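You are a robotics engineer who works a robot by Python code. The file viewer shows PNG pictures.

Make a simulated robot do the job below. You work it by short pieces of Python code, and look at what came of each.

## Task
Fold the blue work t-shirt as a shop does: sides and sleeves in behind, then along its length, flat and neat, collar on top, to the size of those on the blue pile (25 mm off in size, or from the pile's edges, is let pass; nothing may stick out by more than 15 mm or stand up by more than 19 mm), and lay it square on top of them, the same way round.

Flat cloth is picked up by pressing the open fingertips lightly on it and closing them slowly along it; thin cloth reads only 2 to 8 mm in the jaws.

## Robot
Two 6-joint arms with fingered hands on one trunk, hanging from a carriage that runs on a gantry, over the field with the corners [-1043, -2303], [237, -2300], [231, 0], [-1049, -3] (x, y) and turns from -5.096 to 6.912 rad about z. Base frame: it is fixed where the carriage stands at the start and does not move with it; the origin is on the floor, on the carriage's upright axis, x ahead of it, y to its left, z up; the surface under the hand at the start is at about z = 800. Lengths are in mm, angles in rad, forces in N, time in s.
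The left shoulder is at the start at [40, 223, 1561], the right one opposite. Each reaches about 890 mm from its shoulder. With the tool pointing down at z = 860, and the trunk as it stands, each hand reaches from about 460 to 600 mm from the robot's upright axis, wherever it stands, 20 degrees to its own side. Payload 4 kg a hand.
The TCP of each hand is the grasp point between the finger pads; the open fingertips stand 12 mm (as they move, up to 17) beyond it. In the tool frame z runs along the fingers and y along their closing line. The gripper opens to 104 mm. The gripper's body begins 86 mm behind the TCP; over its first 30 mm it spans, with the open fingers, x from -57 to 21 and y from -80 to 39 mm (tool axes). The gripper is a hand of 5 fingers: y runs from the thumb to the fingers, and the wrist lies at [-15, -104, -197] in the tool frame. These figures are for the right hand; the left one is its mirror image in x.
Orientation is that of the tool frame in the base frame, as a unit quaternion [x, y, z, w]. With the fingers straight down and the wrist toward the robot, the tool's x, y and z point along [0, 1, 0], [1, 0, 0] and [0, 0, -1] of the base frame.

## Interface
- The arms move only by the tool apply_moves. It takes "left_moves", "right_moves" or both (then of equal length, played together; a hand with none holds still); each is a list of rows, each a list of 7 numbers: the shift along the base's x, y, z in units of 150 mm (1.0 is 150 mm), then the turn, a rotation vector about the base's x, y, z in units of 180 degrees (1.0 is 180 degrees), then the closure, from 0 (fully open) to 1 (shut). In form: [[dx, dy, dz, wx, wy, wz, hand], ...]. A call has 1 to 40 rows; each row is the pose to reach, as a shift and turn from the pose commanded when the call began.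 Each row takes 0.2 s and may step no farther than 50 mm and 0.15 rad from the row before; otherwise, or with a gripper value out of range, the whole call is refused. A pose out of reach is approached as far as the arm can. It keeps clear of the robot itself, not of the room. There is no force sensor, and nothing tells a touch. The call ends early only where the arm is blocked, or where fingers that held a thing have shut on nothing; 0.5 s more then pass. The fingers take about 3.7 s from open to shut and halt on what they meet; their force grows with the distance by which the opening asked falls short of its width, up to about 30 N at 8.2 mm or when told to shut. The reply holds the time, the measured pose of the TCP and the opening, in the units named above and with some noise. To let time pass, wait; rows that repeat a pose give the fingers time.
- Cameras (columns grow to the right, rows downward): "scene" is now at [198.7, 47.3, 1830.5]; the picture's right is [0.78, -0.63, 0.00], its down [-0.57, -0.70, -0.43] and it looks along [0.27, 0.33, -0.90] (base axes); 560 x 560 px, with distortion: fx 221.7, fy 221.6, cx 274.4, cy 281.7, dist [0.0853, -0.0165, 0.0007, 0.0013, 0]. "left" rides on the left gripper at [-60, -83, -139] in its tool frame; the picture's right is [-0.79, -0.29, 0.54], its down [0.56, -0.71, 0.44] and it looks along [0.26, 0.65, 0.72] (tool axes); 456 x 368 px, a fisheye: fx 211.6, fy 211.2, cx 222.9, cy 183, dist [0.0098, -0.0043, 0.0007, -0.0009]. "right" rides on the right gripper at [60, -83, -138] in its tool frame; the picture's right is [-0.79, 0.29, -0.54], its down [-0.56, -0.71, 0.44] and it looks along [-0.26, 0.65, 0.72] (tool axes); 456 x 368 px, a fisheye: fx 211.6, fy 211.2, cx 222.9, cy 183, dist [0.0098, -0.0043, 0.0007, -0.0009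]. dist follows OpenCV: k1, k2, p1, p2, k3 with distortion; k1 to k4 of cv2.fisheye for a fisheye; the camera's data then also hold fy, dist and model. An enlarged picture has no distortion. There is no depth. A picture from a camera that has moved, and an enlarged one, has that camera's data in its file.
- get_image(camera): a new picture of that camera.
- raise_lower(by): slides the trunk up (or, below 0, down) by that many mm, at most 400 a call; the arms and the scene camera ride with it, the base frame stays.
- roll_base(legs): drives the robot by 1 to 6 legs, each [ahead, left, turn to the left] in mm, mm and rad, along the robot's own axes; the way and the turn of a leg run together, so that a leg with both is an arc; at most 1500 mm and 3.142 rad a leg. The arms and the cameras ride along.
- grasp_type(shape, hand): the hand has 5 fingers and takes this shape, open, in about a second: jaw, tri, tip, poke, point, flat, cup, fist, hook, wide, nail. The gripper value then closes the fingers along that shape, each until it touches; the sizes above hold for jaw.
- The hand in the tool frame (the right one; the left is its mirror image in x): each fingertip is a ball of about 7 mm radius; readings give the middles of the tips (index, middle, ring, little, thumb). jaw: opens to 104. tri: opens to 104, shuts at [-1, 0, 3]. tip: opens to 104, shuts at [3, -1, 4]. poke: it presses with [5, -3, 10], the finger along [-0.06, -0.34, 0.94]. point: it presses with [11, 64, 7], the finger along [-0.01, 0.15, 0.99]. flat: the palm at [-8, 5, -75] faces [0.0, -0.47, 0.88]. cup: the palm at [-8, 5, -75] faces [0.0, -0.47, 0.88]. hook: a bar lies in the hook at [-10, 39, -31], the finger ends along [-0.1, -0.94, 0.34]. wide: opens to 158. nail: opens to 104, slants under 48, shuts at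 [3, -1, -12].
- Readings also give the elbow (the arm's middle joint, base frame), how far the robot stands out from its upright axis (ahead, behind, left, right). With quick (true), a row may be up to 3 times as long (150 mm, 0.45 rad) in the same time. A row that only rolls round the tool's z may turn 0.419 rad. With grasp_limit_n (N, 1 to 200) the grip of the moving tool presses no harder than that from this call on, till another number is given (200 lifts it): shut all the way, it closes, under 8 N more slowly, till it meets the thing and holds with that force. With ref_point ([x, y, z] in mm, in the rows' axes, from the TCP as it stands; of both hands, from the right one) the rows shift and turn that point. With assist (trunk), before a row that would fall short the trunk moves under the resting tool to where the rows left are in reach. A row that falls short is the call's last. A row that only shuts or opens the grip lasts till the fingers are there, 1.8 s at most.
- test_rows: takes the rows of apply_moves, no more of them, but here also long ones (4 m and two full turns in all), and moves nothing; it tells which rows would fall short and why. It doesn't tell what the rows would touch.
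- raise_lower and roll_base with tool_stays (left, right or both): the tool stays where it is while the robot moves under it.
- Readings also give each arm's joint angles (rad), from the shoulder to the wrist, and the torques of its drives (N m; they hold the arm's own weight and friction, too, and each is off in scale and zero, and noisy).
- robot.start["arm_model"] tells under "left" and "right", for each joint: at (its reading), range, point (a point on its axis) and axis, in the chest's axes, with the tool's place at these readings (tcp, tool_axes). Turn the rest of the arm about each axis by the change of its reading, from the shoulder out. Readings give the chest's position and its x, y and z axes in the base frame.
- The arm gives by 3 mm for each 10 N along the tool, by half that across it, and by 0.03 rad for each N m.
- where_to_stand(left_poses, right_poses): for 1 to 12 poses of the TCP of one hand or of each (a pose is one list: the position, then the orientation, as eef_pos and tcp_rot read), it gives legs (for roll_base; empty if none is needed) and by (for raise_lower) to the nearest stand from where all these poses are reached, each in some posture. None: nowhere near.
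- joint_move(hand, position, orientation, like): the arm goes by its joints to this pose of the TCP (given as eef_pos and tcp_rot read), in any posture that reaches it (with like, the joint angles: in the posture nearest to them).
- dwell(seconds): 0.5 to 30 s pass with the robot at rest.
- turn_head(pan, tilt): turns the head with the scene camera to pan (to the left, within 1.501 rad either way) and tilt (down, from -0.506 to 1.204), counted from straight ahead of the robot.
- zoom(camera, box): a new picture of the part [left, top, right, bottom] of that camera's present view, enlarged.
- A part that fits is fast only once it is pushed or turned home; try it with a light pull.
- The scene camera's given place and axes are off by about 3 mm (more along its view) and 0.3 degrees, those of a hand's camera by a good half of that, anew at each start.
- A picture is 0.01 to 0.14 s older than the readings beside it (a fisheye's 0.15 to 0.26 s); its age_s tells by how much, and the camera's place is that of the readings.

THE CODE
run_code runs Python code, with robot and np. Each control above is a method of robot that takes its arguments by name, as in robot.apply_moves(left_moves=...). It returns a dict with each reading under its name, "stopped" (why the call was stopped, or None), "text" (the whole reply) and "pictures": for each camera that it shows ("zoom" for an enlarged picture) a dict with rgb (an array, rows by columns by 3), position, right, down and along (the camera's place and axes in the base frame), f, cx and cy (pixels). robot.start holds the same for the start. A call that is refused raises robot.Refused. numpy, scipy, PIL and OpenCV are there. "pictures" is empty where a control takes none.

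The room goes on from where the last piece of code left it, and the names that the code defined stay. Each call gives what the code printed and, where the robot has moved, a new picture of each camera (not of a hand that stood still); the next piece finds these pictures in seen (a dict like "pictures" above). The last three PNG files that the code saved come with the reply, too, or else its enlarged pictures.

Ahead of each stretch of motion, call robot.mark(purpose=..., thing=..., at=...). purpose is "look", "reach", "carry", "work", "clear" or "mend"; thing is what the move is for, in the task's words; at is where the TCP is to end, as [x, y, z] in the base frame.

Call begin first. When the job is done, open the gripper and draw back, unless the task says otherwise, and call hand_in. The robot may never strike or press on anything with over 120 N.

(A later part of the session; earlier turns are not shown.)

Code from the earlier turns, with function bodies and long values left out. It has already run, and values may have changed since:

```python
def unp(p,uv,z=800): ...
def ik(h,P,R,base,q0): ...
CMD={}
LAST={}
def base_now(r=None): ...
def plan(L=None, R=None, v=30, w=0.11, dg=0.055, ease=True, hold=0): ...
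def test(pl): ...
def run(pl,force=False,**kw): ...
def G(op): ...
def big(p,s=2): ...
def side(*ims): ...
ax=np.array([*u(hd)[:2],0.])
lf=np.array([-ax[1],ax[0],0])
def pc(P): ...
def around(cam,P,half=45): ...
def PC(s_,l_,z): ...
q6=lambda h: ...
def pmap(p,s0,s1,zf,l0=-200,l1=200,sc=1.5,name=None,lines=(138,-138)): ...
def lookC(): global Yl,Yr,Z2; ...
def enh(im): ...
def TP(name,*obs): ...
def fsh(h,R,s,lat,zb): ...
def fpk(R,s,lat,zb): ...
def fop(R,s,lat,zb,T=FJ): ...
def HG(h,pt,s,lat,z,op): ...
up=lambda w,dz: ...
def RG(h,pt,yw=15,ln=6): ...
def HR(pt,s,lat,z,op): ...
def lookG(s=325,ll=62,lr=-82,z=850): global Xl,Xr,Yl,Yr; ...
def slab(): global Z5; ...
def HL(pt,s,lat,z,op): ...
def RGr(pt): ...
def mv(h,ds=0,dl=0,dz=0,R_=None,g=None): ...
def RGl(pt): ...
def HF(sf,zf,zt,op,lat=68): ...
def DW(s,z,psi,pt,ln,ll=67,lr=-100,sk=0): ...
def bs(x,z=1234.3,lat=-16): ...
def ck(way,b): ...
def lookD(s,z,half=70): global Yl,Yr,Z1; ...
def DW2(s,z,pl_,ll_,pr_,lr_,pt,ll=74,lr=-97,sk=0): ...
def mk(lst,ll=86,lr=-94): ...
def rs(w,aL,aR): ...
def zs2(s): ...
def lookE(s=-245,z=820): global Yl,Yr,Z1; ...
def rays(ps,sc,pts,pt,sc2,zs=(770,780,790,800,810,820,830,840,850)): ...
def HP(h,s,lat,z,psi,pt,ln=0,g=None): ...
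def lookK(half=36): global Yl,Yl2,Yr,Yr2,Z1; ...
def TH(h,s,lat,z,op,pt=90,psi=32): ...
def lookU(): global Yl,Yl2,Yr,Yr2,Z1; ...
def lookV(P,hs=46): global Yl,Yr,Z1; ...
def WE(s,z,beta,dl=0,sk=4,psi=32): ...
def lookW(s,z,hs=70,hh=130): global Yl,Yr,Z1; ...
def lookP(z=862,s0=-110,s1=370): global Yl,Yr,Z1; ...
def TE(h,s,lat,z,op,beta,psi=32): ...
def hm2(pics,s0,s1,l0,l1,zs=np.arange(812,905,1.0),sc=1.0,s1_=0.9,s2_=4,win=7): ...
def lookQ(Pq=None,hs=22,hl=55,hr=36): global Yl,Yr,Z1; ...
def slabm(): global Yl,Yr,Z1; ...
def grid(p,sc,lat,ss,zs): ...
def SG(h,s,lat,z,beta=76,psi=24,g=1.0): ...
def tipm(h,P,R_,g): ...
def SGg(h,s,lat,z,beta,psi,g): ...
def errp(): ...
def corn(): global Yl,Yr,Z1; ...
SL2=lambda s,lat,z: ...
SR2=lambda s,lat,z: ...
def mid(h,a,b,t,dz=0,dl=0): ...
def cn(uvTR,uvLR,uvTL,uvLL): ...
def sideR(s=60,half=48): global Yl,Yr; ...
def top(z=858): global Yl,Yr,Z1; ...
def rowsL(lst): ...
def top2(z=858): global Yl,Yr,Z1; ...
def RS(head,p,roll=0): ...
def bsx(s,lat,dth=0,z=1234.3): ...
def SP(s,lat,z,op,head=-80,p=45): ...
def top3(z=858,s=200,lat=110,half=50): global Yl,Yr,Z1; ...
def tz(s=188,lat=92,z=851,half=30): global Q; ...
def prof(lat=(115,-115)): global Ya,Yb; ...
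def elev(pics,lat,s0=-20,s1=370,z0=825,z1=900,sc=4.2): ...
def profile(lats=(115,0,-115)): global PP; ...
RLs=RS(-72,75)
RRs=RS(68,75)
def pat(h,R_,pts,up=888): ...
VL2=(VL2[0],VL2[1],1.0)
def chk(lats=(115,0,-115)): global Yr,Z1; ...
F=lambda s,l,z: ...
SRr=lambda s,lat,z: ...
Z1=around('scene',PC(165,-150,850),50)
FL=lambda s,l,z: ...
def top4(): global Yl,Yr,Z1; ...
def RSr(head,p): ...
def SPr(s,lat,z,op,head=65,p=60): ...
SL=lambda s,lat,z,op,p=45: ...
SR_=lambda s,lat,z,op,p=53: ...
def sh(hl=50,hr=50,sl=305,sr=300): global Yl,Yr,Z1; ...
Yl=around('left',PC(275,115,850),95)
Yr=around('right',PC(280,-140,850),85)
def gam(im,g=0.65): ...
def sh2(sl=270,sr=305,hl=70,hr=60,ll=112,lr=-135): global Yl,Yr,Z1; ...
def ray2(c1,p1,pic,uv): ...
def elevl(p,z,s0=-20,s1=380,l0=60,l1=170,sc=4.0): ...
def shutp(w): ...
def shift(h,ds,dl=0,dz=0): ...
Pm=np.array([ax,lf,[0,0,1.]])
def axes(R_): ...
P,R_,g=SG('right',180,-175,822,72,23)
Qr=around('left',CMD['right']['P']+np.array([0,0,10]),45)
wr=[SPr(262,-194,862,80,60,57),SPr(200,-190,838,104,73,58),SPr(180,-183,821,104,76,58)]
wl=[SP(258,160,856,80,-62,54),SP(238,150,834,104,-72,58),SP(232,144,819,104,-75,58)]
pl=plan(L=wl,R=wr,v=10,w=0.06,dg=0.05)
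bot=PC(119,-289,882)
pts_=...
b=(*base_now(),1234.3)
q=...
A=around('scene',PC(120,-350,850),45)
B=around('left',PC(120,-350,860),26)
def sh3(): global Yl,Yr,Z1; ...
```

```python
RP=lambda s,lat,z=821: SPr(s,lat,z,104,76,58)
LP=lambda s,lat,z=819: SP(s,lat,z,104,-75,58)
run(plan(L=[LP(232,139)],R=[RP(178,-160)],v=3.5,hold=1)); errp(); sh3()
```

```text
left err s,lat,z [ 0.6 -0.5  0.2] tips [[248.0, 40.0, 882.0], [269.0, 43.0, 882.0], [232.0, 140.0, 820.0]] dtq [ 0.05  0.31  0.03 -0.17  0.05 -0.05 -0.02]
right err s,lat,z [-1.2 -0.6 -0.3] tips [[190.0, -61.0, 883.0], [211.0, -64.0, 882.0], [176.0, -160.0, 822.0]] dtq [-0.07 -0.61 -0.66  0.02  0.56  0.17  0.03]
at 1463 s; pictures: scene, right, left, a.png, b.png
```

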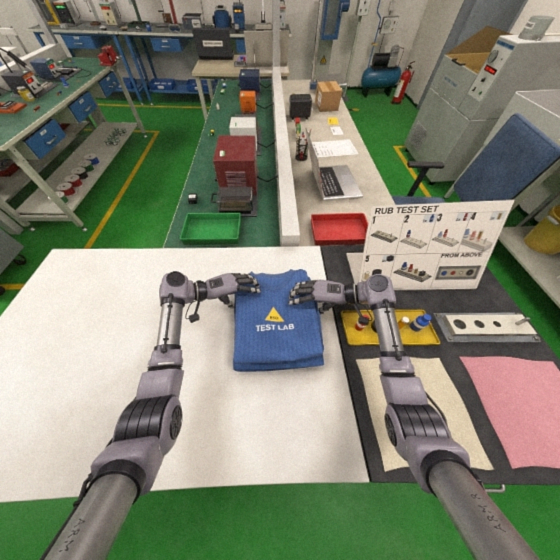

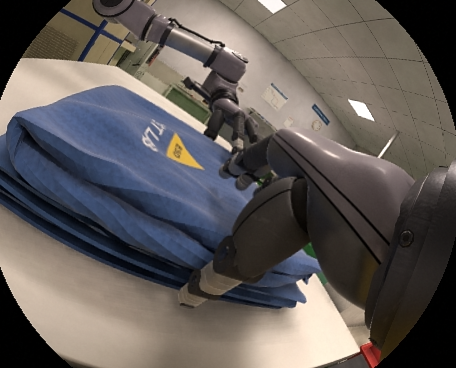

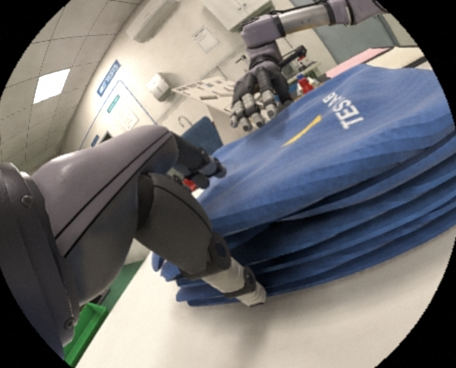

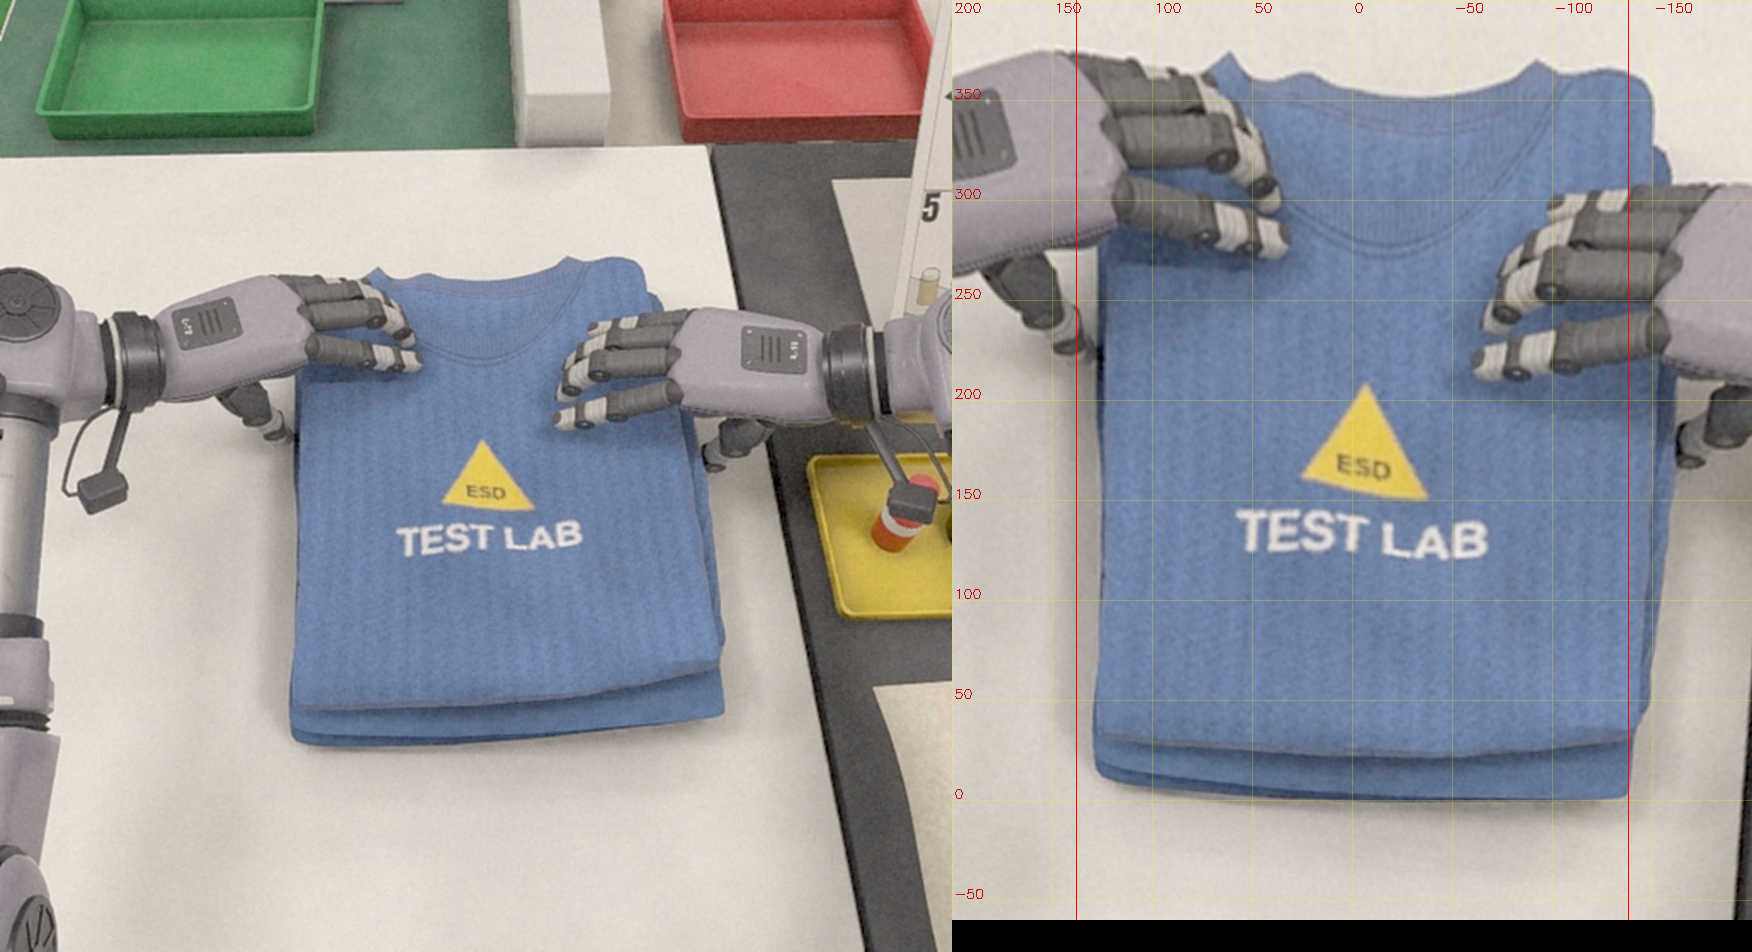

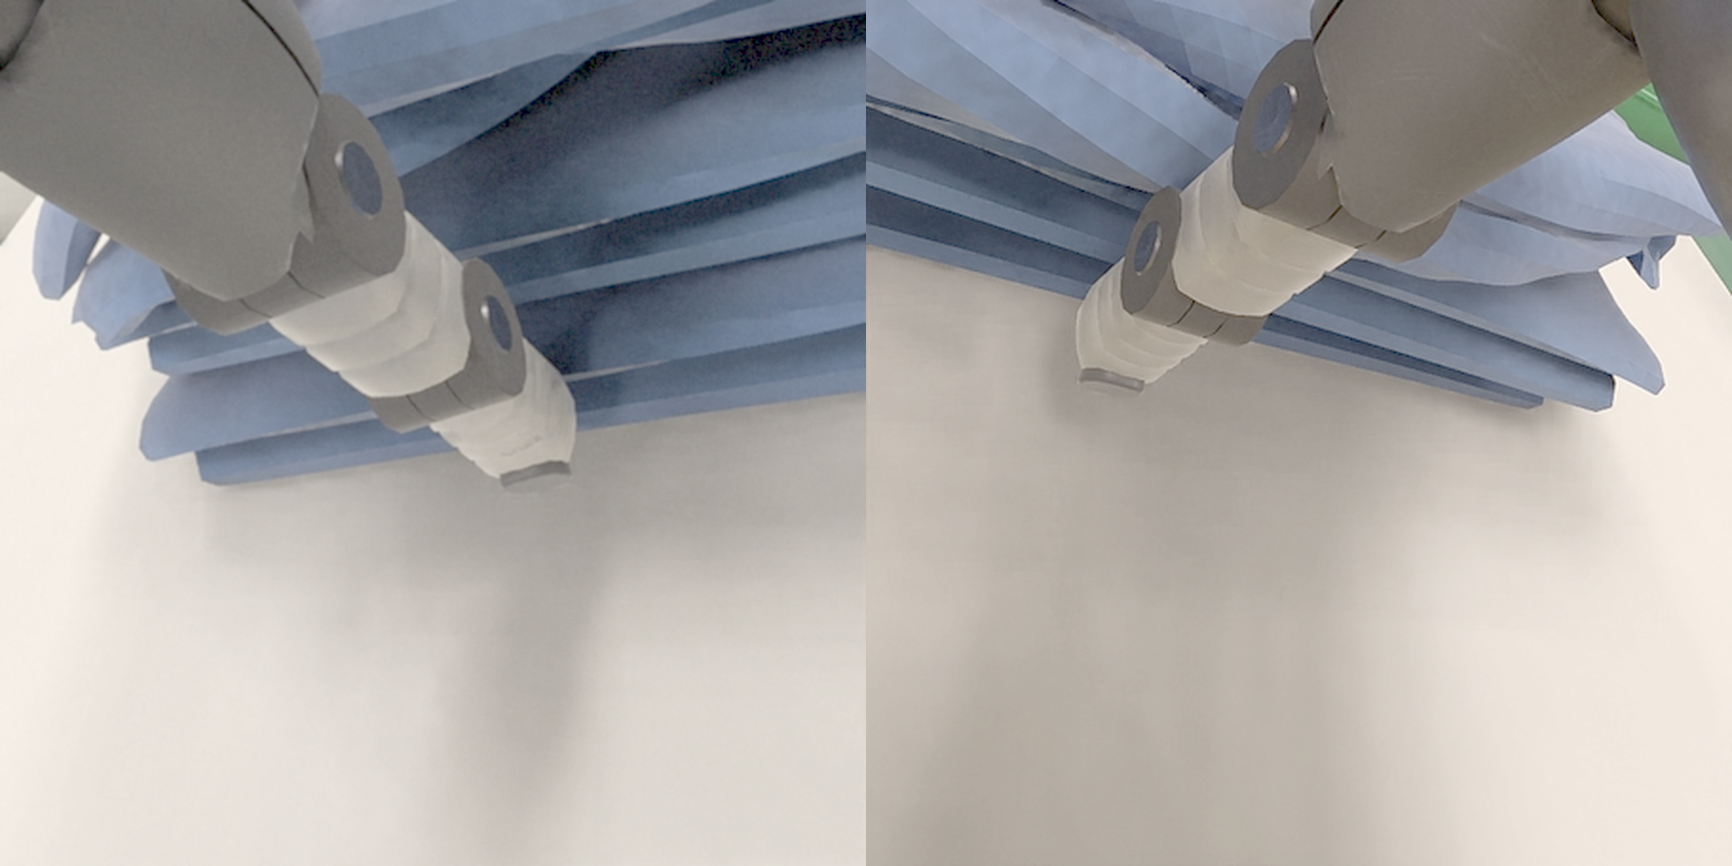

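```python
run(plan(R=[RP(180,-165),RP(230,-169),RP(238,-165)],v=8)); run(plan(R=[RP(238,-154.5)],v=3,hold=1)); errp(); sh3()
```

```text
left err s,lat,z [ 0.5 -0.2  0.1] tips [[248.0, 40.0, 882.0], [268.0, 44.0, 882.0], [232.0, 139.0, 821.0]] dtq [-0.04 -0.53 -0.02 -0.19  0.23  0.    0.  ]
right err s,lat,z [-1.1 -0.6 -0.3] tips [[250.0, -55.0, 883.0], [271.0, -59.0, 883.0], [236.0, -157.0, 822.0]] dtq [ 2.59 -2.57 -0.27 -0.38  0.89 -0.36  0.13]
at 1467 s; pictures: scene, right, a.png, b.png
```

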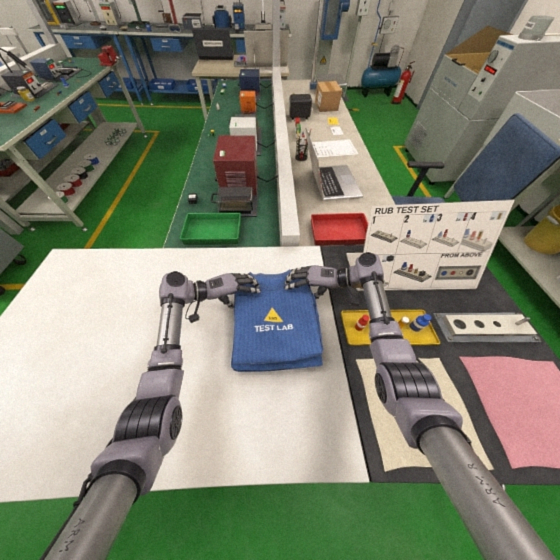

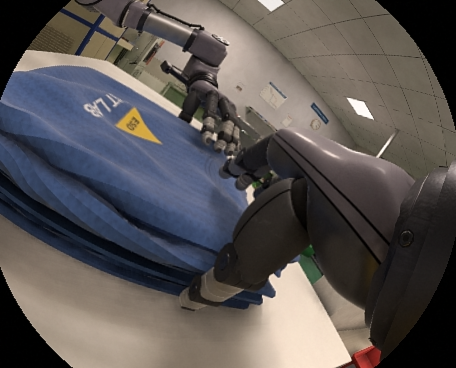

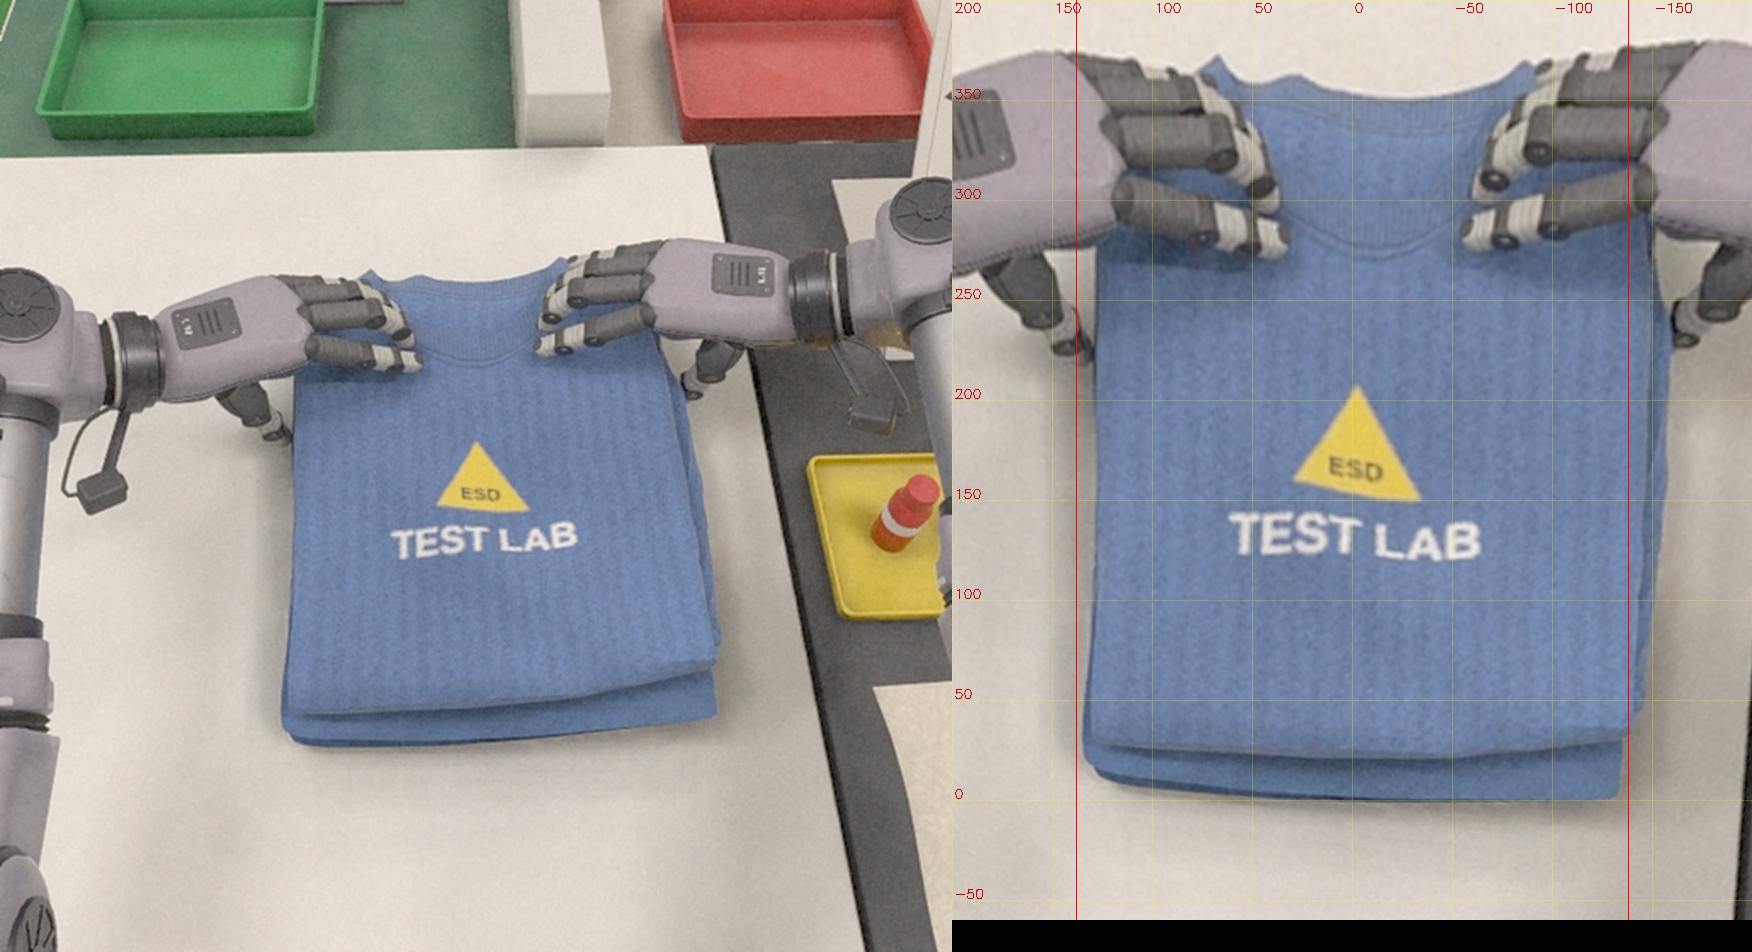

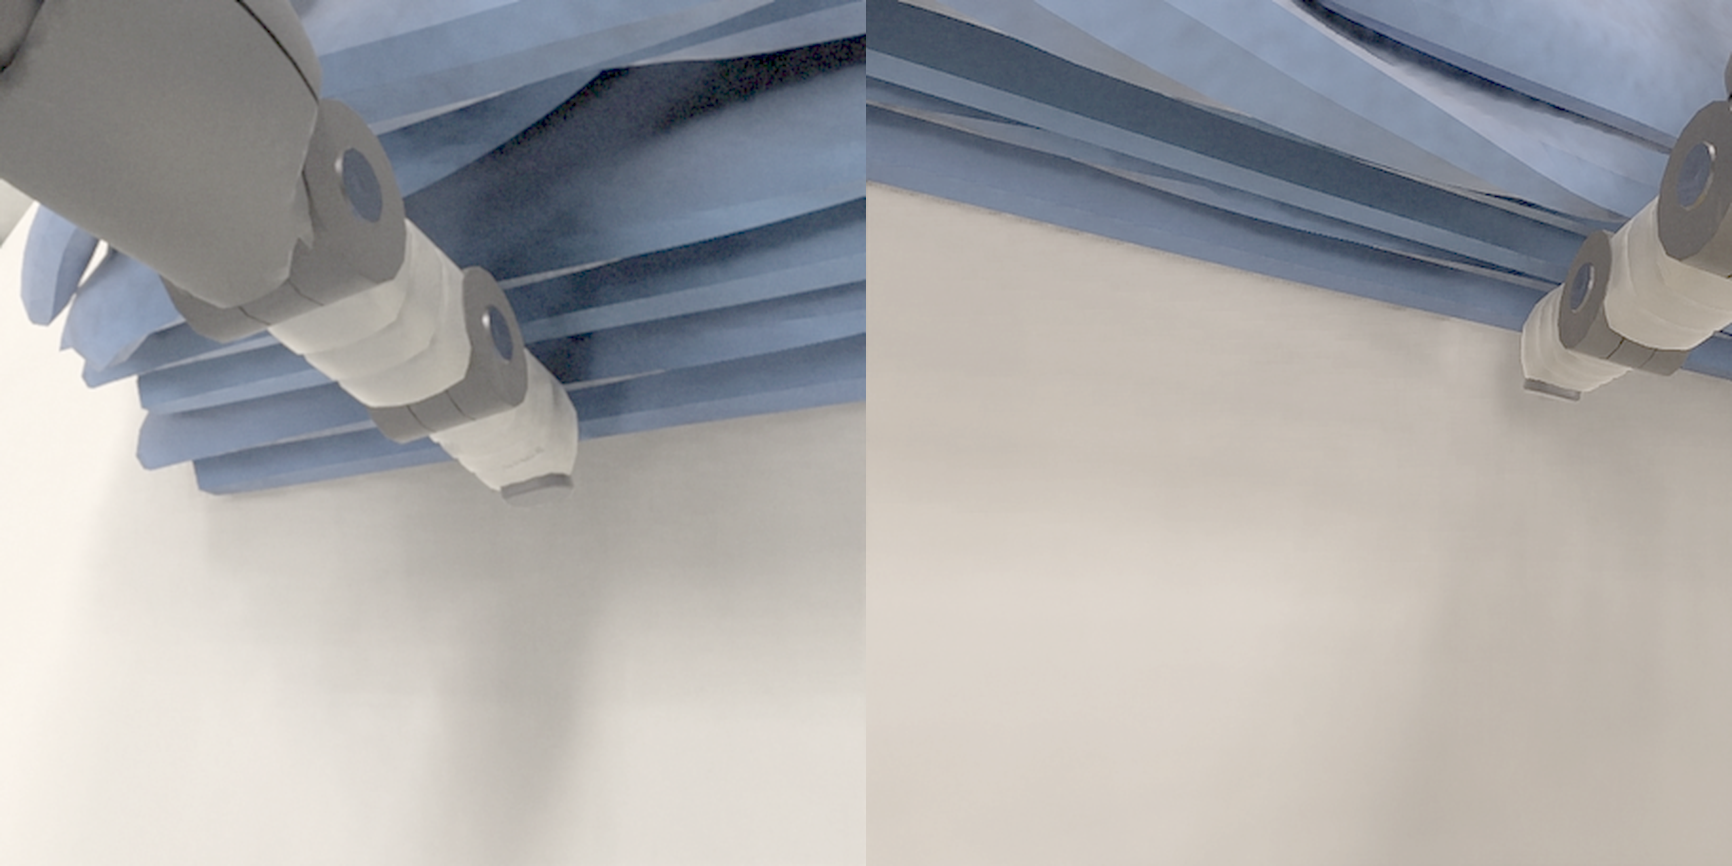

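```python
robot.mark(purpose='clear',thing='blue pile',at=[float(x) for x in VL2[0]])
VR=SPr(200,-215,872,104,70,52)
wl=[LP(232,150,823),SP(222,195,846,90,-66,46),(VL2[0],VL2[1],G(70))]
wr=[RP(238,-168,824),SPr(222,-196,852,104,73,56),VR]
pl=plan(L=wl,R=wr,v=12,w=0.07); print(test(pl),len(pl['left']))
for w_ in pl['right'][::3]+[pl['right'][-1]]:
    print({k:int(np.linalg.norm(w_[0]+w_[1]@np.array(v[0],float)-bot)-v[1]) for k,v in pts_.items()},np.round(pc(w_[0]+w_[1]@np.array([-15,-104,-197.]))))
run(pl); errp(); chk()
```

```text
['every row is in reach'] 15
{'wrist': 77, 'flange': 88, 'cam': 52, 'palm': 139, 'thbase': 120} [ 218. -303.  968.]
{'wrist': 83, 'flange': 83, 'cam': 45, 'palm': 127, 'thbase': 104} [ 212. -325.  979.]
{'wrist': 87, 'flange': 79, 'cam': 48, 'palm': 116, 'thbase': 91} [ 196. -339.  991.]
{'wrist': 91, 'flange': 76, 'cam': 53, 'palm': 106, 'thbase': 80} [ 182. -353.  999.]
{'wrist': 94, 'flange': 73, 'cam': 57, 'palm': 97, 'thbase': 71} [ 167. -364. 1002.]
{'wrist': 95, 'flange': 72, 'cam': 59, 'palm': 93, 'thbase': 67} [ 160. -368. 1002.]
left err s,lat,z [ 1.   0.1 -0.2] tips [[223.0, 211.0, 918.0], [238.0, 222.0, 919.0], [206.0, 250.0, 852.0]] dtq [-6.66  6.74  0.08 -0.19  0.5  -0.31  0.04]
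right err s,lat,z [-1.5  0.2 -0.3] tips [[220.0, -124.0, 945.0], [240.0, -129.0, 944.0], [198.0, -215.0, 874.0]] dtq [ 0.82  2.51 -0.34 -0.88  0.28 -0.02 -0.09]
at 1473 s; pictures: scene, right, left, a.png, b.png
```

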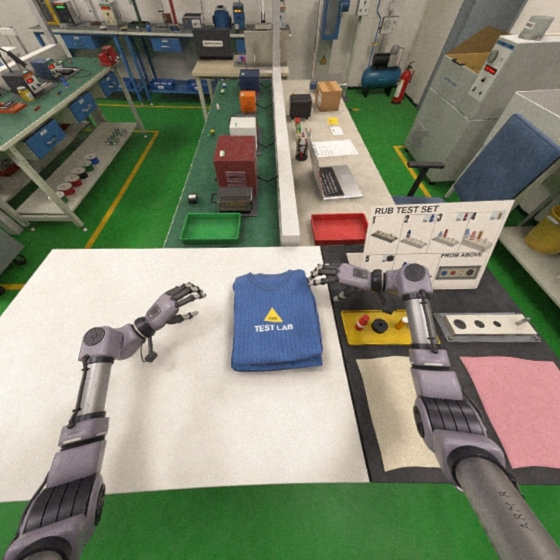

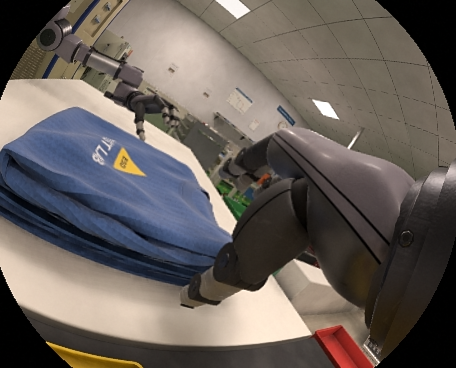

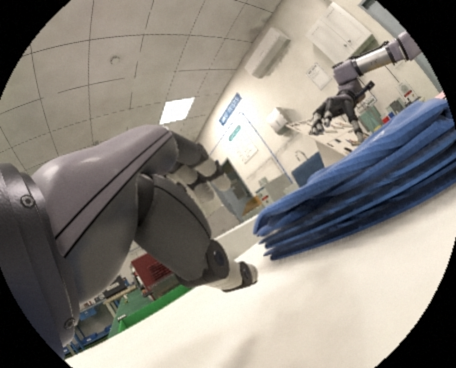

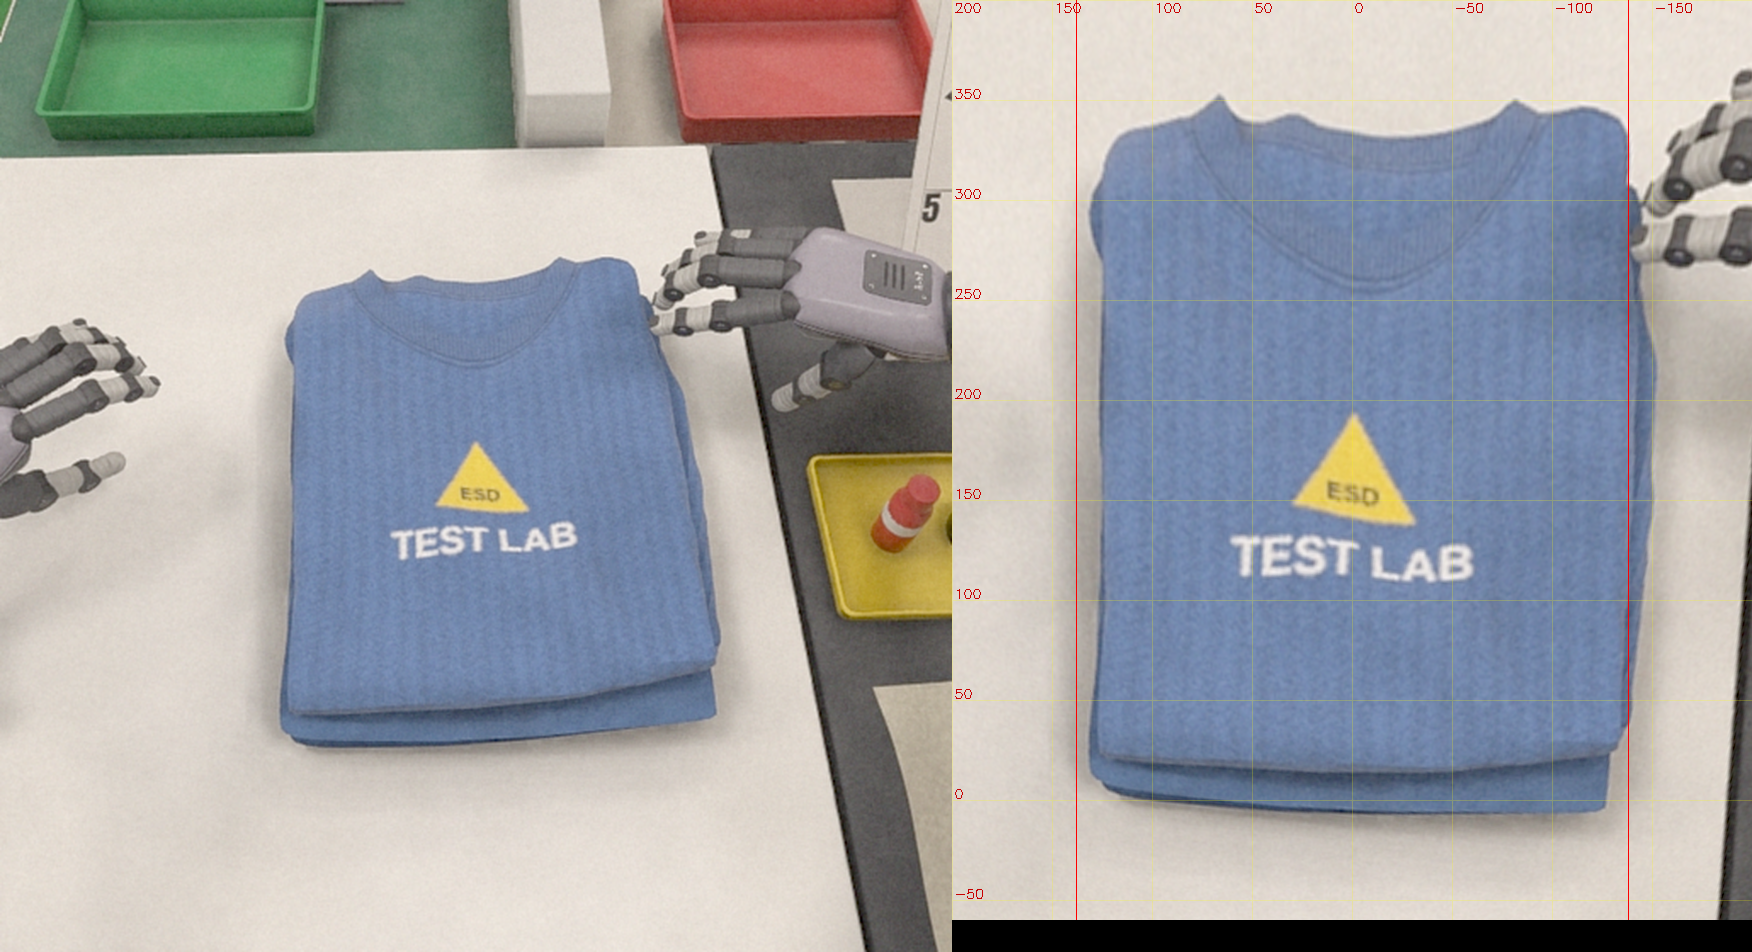

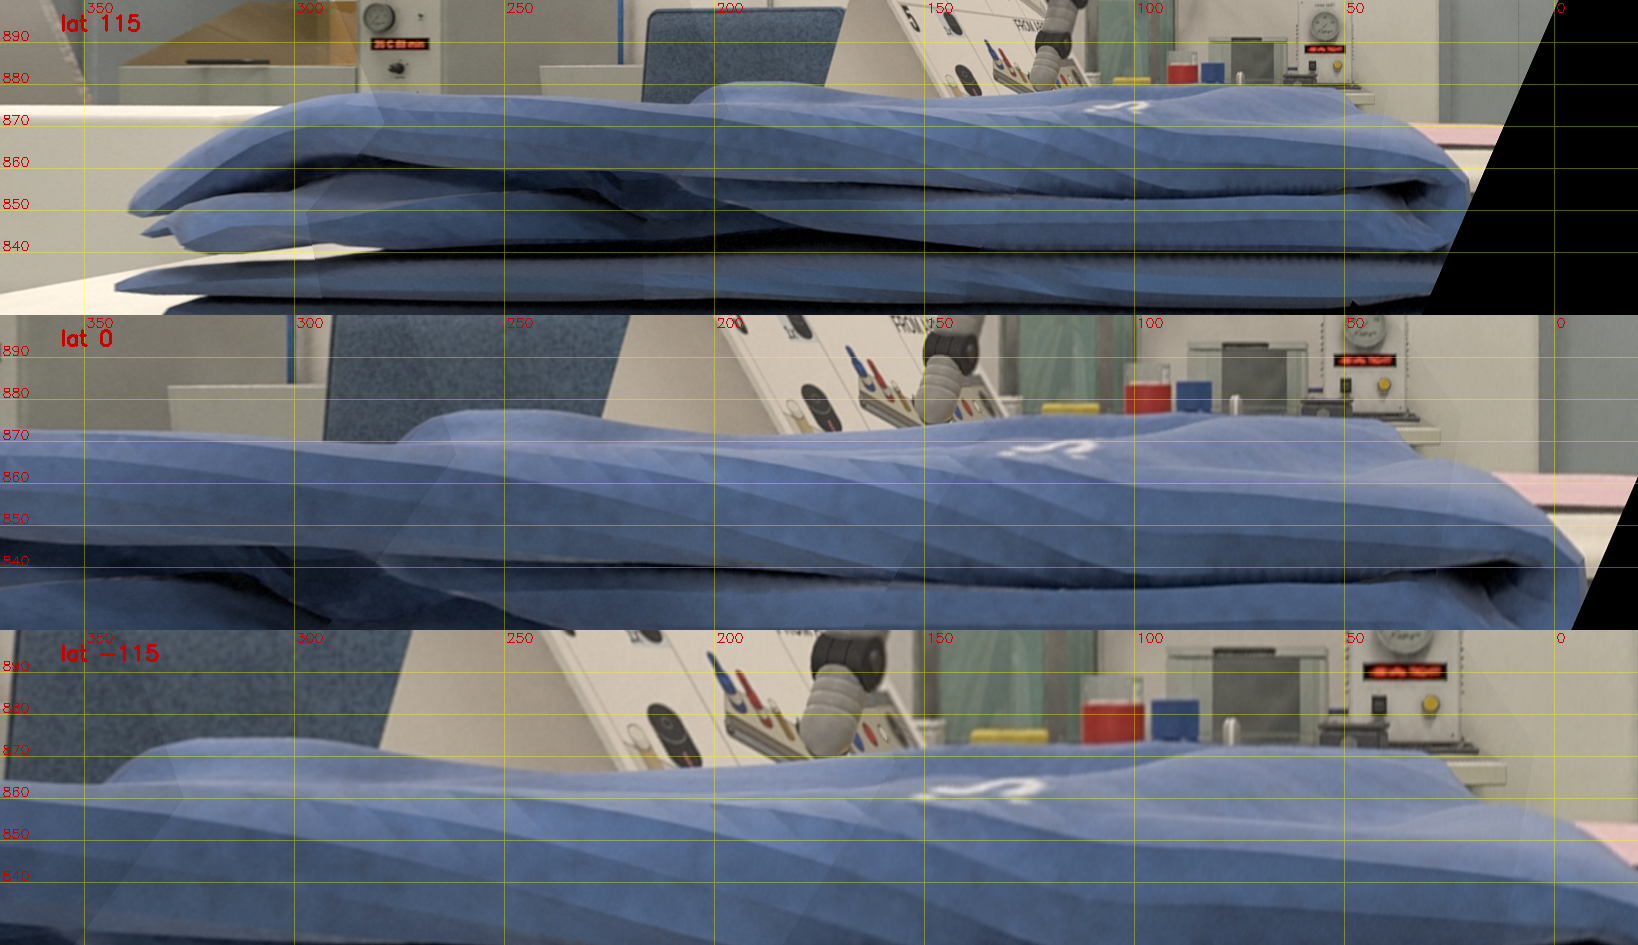

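```python
cL=(CMD['left']['P'],CMD['left']['R'],CMD['left']['g']); cR=(CMD['right']['P'],CMD['right']['R'],CMD['right']['g'])
a=FL(292,108,892); c=F(308,-112,892)
def hov(h,R_,s,l,z=886): return fsh(h,R_,s,l,z)
wl=[mid('left',cL,a,0.55,26,0),a,FL(292,108,853),FL(292,108,852.95),FL(290,108,884)]
wr=[mid('right',cR,c,0.55,12,0),c,F(308,-112,854),F(308,-112,853.95),F(306,-112,884)]
pl=plan(L=wl,R=wr,v=10,w=0.07,dg=0.055); print(test(pl),len(pl['left']))
for i in range(0,len(pl['left']),2):
    print(i,np.round([pc(t) for t in tipm('left',*pl['left'][i])[[0,4]]]).tolist(),np.round([pc(t) for t in tipm('right',*pl['right'][i])[[0,4]]]).tolist(),np.round(pc(pl['right'][i][0]+pl['right'][i][1]@np.array([-15,-104,-197.]))))
for h,R_,s,l in(('right',RRs,50,-108),('right',RRs,46,-45),('left',RLs,48,95),('left',RLs,44,25)):
    w_=fsh(h,R_,s,l,855); q,e,pts=ik(h,w_[0],w_[1],b,q6(h)); print(h,s,l,round(e),np.round(q,2),np.round(pc(pts[3])),np.round(pc(pts[4])))
```

```text
['every row is in reach'] 27
0 [[223.0, 207.0, 922.0], [205.0, 250.0, 852.0]] [[224.0, -123.0, 944.0], [202.0, -213.0, 875.0]] [ 162. -366. 1006.]
2 [[229.0, 193.0, 928.0], [213.0, 237.0, 868.0]] [[232.0, -120.0, 941.0], [212.0, -204.0, 883.0]] [ 172. -355. 1017.]
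4 [[236.0, 180.0, 931.0], [220.0, 224.0, 882.0]] [[240.0, -117.0, 938.0], [222.0, -194.0, 889.0]] [ 182. -345. 1027.]
6 [[242.0, 167.0, 933.0], [228.0, 210.0, 892.0]] [[248.0, -114.0, 934.0], [232.0, -184.0, 894.0]] [ 192. -333. 1036.]
8 [[248.0, 155.0, 932.0], [236.0, 196.0, 900.0]] [[256.0, -112.0, 930.0], [242.0, -174.0, 898.0]] [ 201. -322. 1044.]
10 [[254.0, 143.0, 929.0], [245.0, 181.0, 905.0]] [[264.0, -110.0, 926.0], [252.0, -164.0, 902.0]] [ 212. -310. 1052.]
12 [[260.0, 132.0, 924.0], [253.0, 166.0, 907.0]] [[271.0, -108.0, 922.0], [262.0, -153.0, 904.0]] [ 222. -298. 1058.]
14 [[265.0, 122.0, 918.0], [262.0, 150.0, 907.0]] [[279.0, -107.0, 917.0], [272.0, -142.0, 905.0]] [ 232. -286. 1063.]
16 [[271.0, 111.0, 912.0], [270.0, 134.0, 905.0]] [[286.0, -105.0, 911.0], [283.0, -132.0, 904.0]] [ 243. -273. 1067.]
18 [[277.0, 102.0, 901.0], [278.0, 118.0, 898.0]] [[294.0, -104.0, 901.0], [293.0, -121.0, 898.0]] [ 253. -260. 1066.]
20 [[278.0, 101.0, 882.0], [279.0, 117.0, 879.0]] [[294.0, -104.0, 883.0], [294.0, -120.0, 880.0]] [ 254. -260. 1048.]
22 [[278.0, 101.0, 862.0], [279.0, 117.0, 859.0]] [[294.0, -104.0, 863.0], [294.0, -120.0, 860.0]] [ 254. -260. 1029.]
24 [[276.0, 101.0, 876.0], [277.0, 117.0, 873.0]] [[293.0, -104.0, 876.0], [293.0, -120.0, 873.0]] [ 252. -260. 1042.]
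26 [[276.0, 101.0, 890.0], [277.0, 117.0, 887.0]] [[292.0, -104.0, 890.0], [292.0, -120.0, 887.0]] [ 252. -260. 1056.]
right 50 -108 0 [ 0.1   0.12  2.13  0.94 -1.67 -0.79] [-201. -227.  934.] [  -4. -256. 1027.]
right 46 -45 0 [ 0.11 -0.19  2.13  0.65 -1.79 -0.91] [-198. -129.  938.] [  -8. -193. 1027.]
left 48 95 0 [ 0.14 -0.24  2.08  0.64 -1.83 -0.96] [-188.  181.  943.] [   4.  246. 1027.]
left 44 25 20 [ 0.15 -0.4   2.    0.54 -1.82 -1.04] [-185.  127.  953.] [  13.  199. 1014.]
at 1475 s; pictures: scene
```

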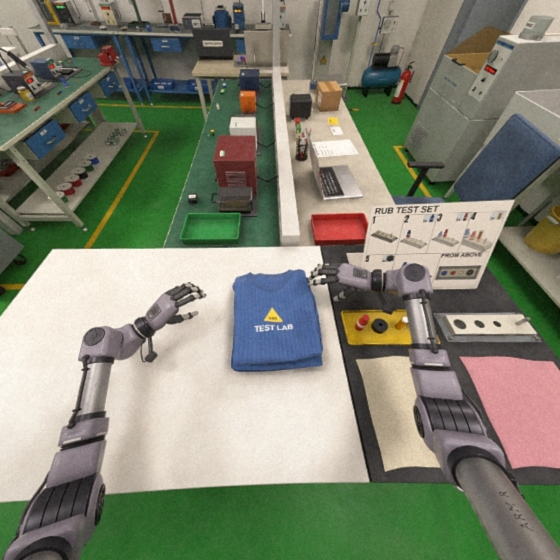

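```python
robot.mark(purpose='work',thing='blue work t-shirt (pat it flat)',at=[float(x) for x in FL(292,108,853)[0]])
run(plan(L=wl[:3],R=wr[:3],v=11,w=0.08,dg=0.055)); errp()
def hop(h,R_,a,b_,zu=884): return [fsh(h,R_,a[0],a[1],a[2]+16),fsh(h,R_,(a[0]+b_[0])/2,(a[1]+b_[1])/2,zu+2),fsh(h,R_,b_[0],b_[1],b_[2]+20),fsh(h,R_,*b_)]
PL_=[(292,108,853),(243,108,853),(192,109,853)]; PR_=[(308,-112,854),(262,-92,857),(120,-88,857)]
for i in (1,2):
    run(plan(L=hop('left',RLs,PL_[i-1],PL_[i]),R=hop('right',RRs,PR_[i-1],PR_[i],888),v=12)); errp()
top4()
```

```text
left err s,lat,z [ 0.6 -0.3  0.8] tips [[277.0, 104.0, 860.0], [292.0, 109.0, 858.0], [283.0, 111.0, 862.0]] dtq [ 1.17 -0.61  0.04 -0.38 -0.8  -0.03 -0.02]
right err s,lat,z [-1.7  0.2 -0.3] tips [[291.0, -106.0, 858.0], [306.0, -113.0, 859.0], [297.0, -113.0, 861.0]] dtq [ 3.83 -2.68 -0.66  0.21 -0.65 -0.17 -0.12]
left err s,lat,z [ 0.2 -0.4 -0. ] tips [[228.0, 109.0, 858.0], [243.0, 107.0, 858.0], [236.0, 110.0, 862.0]] dtq [-0.83 -0.63 -0.18 -0.73 -0.45  0.23 -0.09]
right err s,lat,z [-1.1  0.2 -0.4] tips [[246.0, -86.0, 861.0], [260.0, -93.0, 862.0], [251.0, -94.0, 865.0]] dtq [ 1.98 -2.85 -0.14  0.52 -0.59  0.03  0.01]
left err s,lat,z [0.5 0.2 0.2] tips [[176.0, 113.0, 858.0], [193.0, 106.0, 858.0], [187.0, 111.0, 864.0]] dtq [-4.3  -0.84 -0.08 -0.73 -0.66  0.2  -0.05]
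right err s,lat,z [-1.7 -0.1 -0.4] tips [[103.0, -87.0, 862.0], [118.0, -88.0, 861.0], [110.0, -93.0, 866.0]] dtq [-3.41 -3.88  0.01 -0.51 -0.62  0.06 -0.02]
at 1488 s; pictures: scene, right, left, a.png, b.png
```

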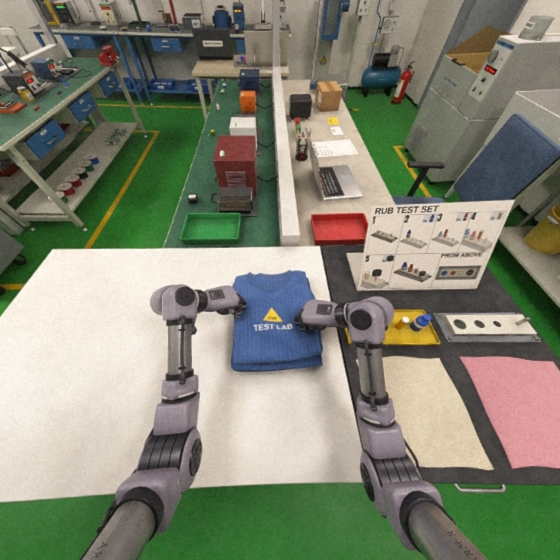

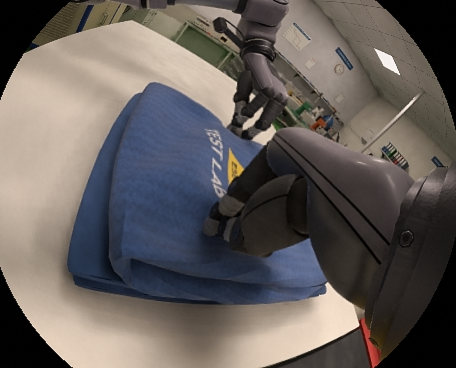

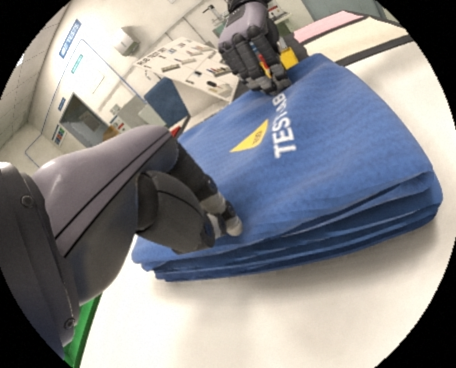

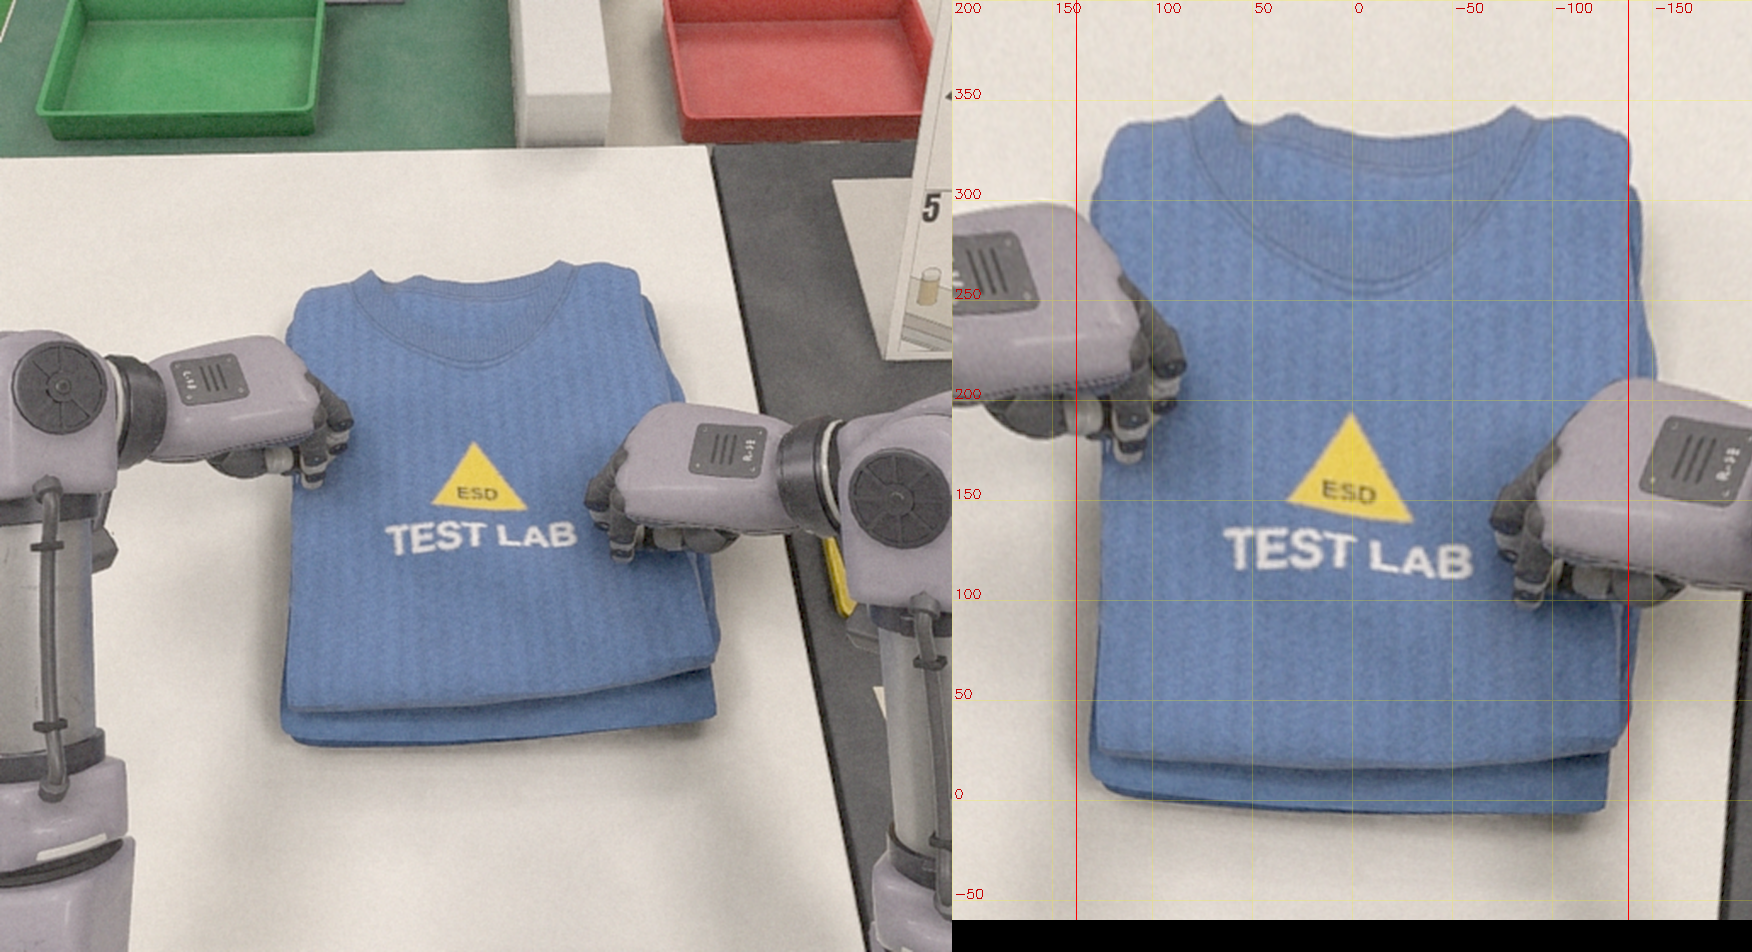

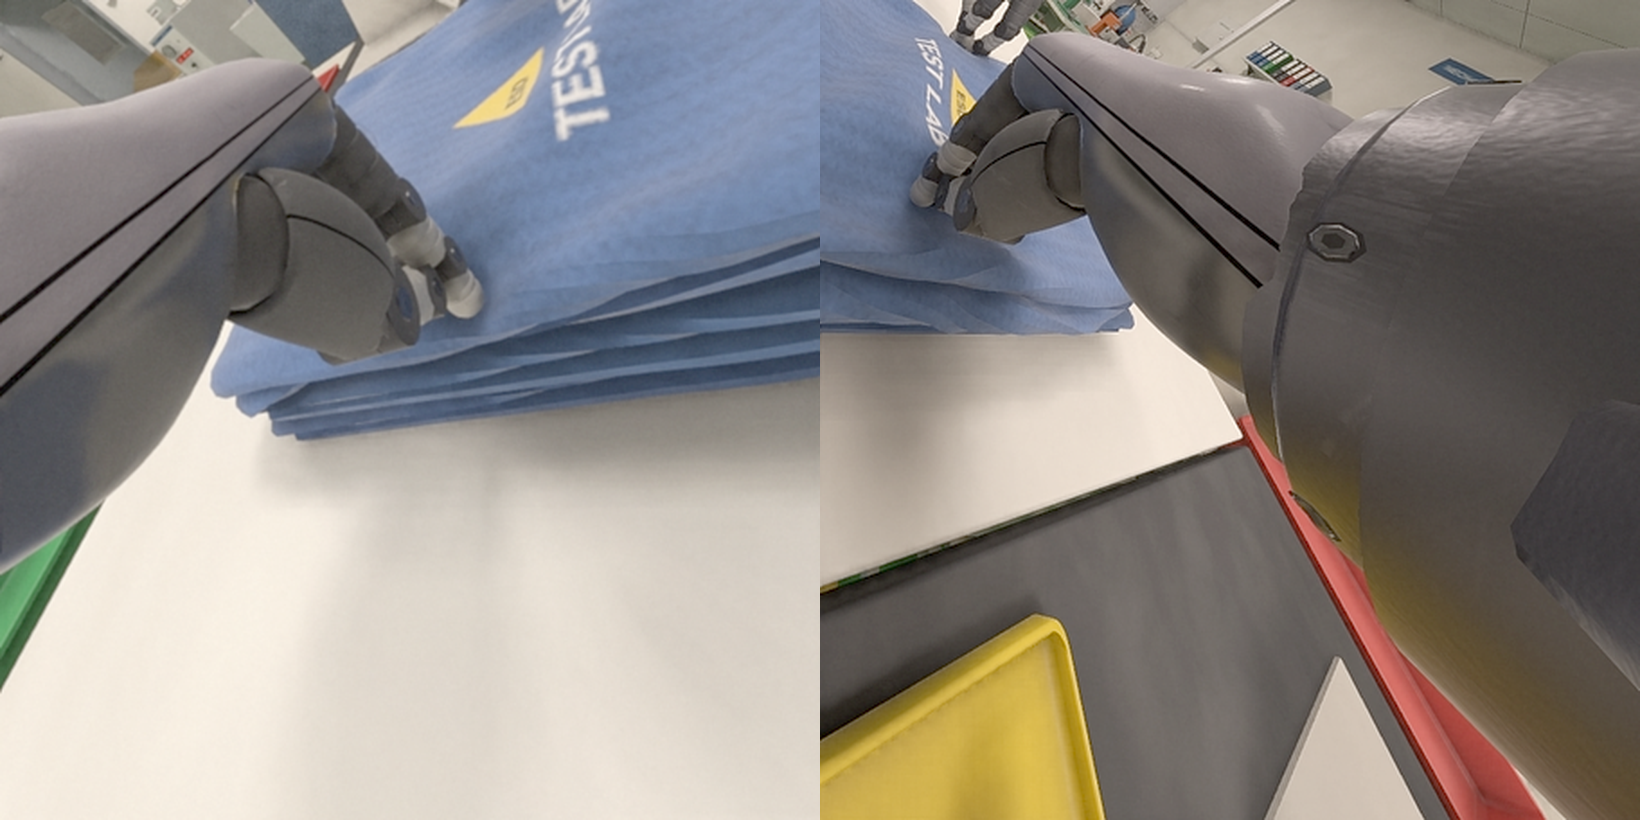

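```python
pl=plan(L=hop('left',RLs,PL_[2],(46,92,853),888),R=hop('right',RRs,PR_[2],(48,-100,855),888),v=12); print(test(pl)); run(pl); errp()
def nearv():
    global Z1,Yl,Yr
    Z1=around('scene',PC(165,0,850),100)
    side(big(Z1,1.7),pmap(Z1,-60,400,855,sc=2.0)).save('/tmp/a.png')
    Yl=around('left',PC(25,60,850),110); Yr=around('right',PC(25,-70,850),110)
    gam(side(big(Yl,1.9),big(Yr,1.9)),0.8).save('/tmp/b.png')
nearv()
```

```text
["left hand would fall short: row 12, 13, 14, 15, 16, 17, 18 (row 12: the arm would meet the robot's body; short by 10.0 mm and 0.0 rad; another posture of the arm reaches the last pose; with assist the robot looks for a place from which the rows are in reach)"]
NOT RUN ["left hand would fall short: row 12, 13, 14, 15, 16, 17, 18 (row 12: the arm would meet the robot's body; short by 10.0 mm and 0.0 rad; another posture of the arm reaches the last pose; with assist the robot looks for a place from which the rows are in reach)"]
Traceback (most recent call last):
  File "code606", line 1, in <module>
    pl=plan(L=hop('left',RLs,PL_[2],(46,92,853),888),R=hop('right',RRs,PR_[2],(48,-100,855),888),v=12); print(test(pl)); run(pl); errp()
                                                                                                                         ~~~^^^^
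  File "code19", line 37, in run
    print('NOT RUN',t);raise RuntimeError('short')
                       ^^^^^^^^^^^^^^^^^^^^^^^^^^^
RuntimeError: short
at 1491 s; pictures: scene
```

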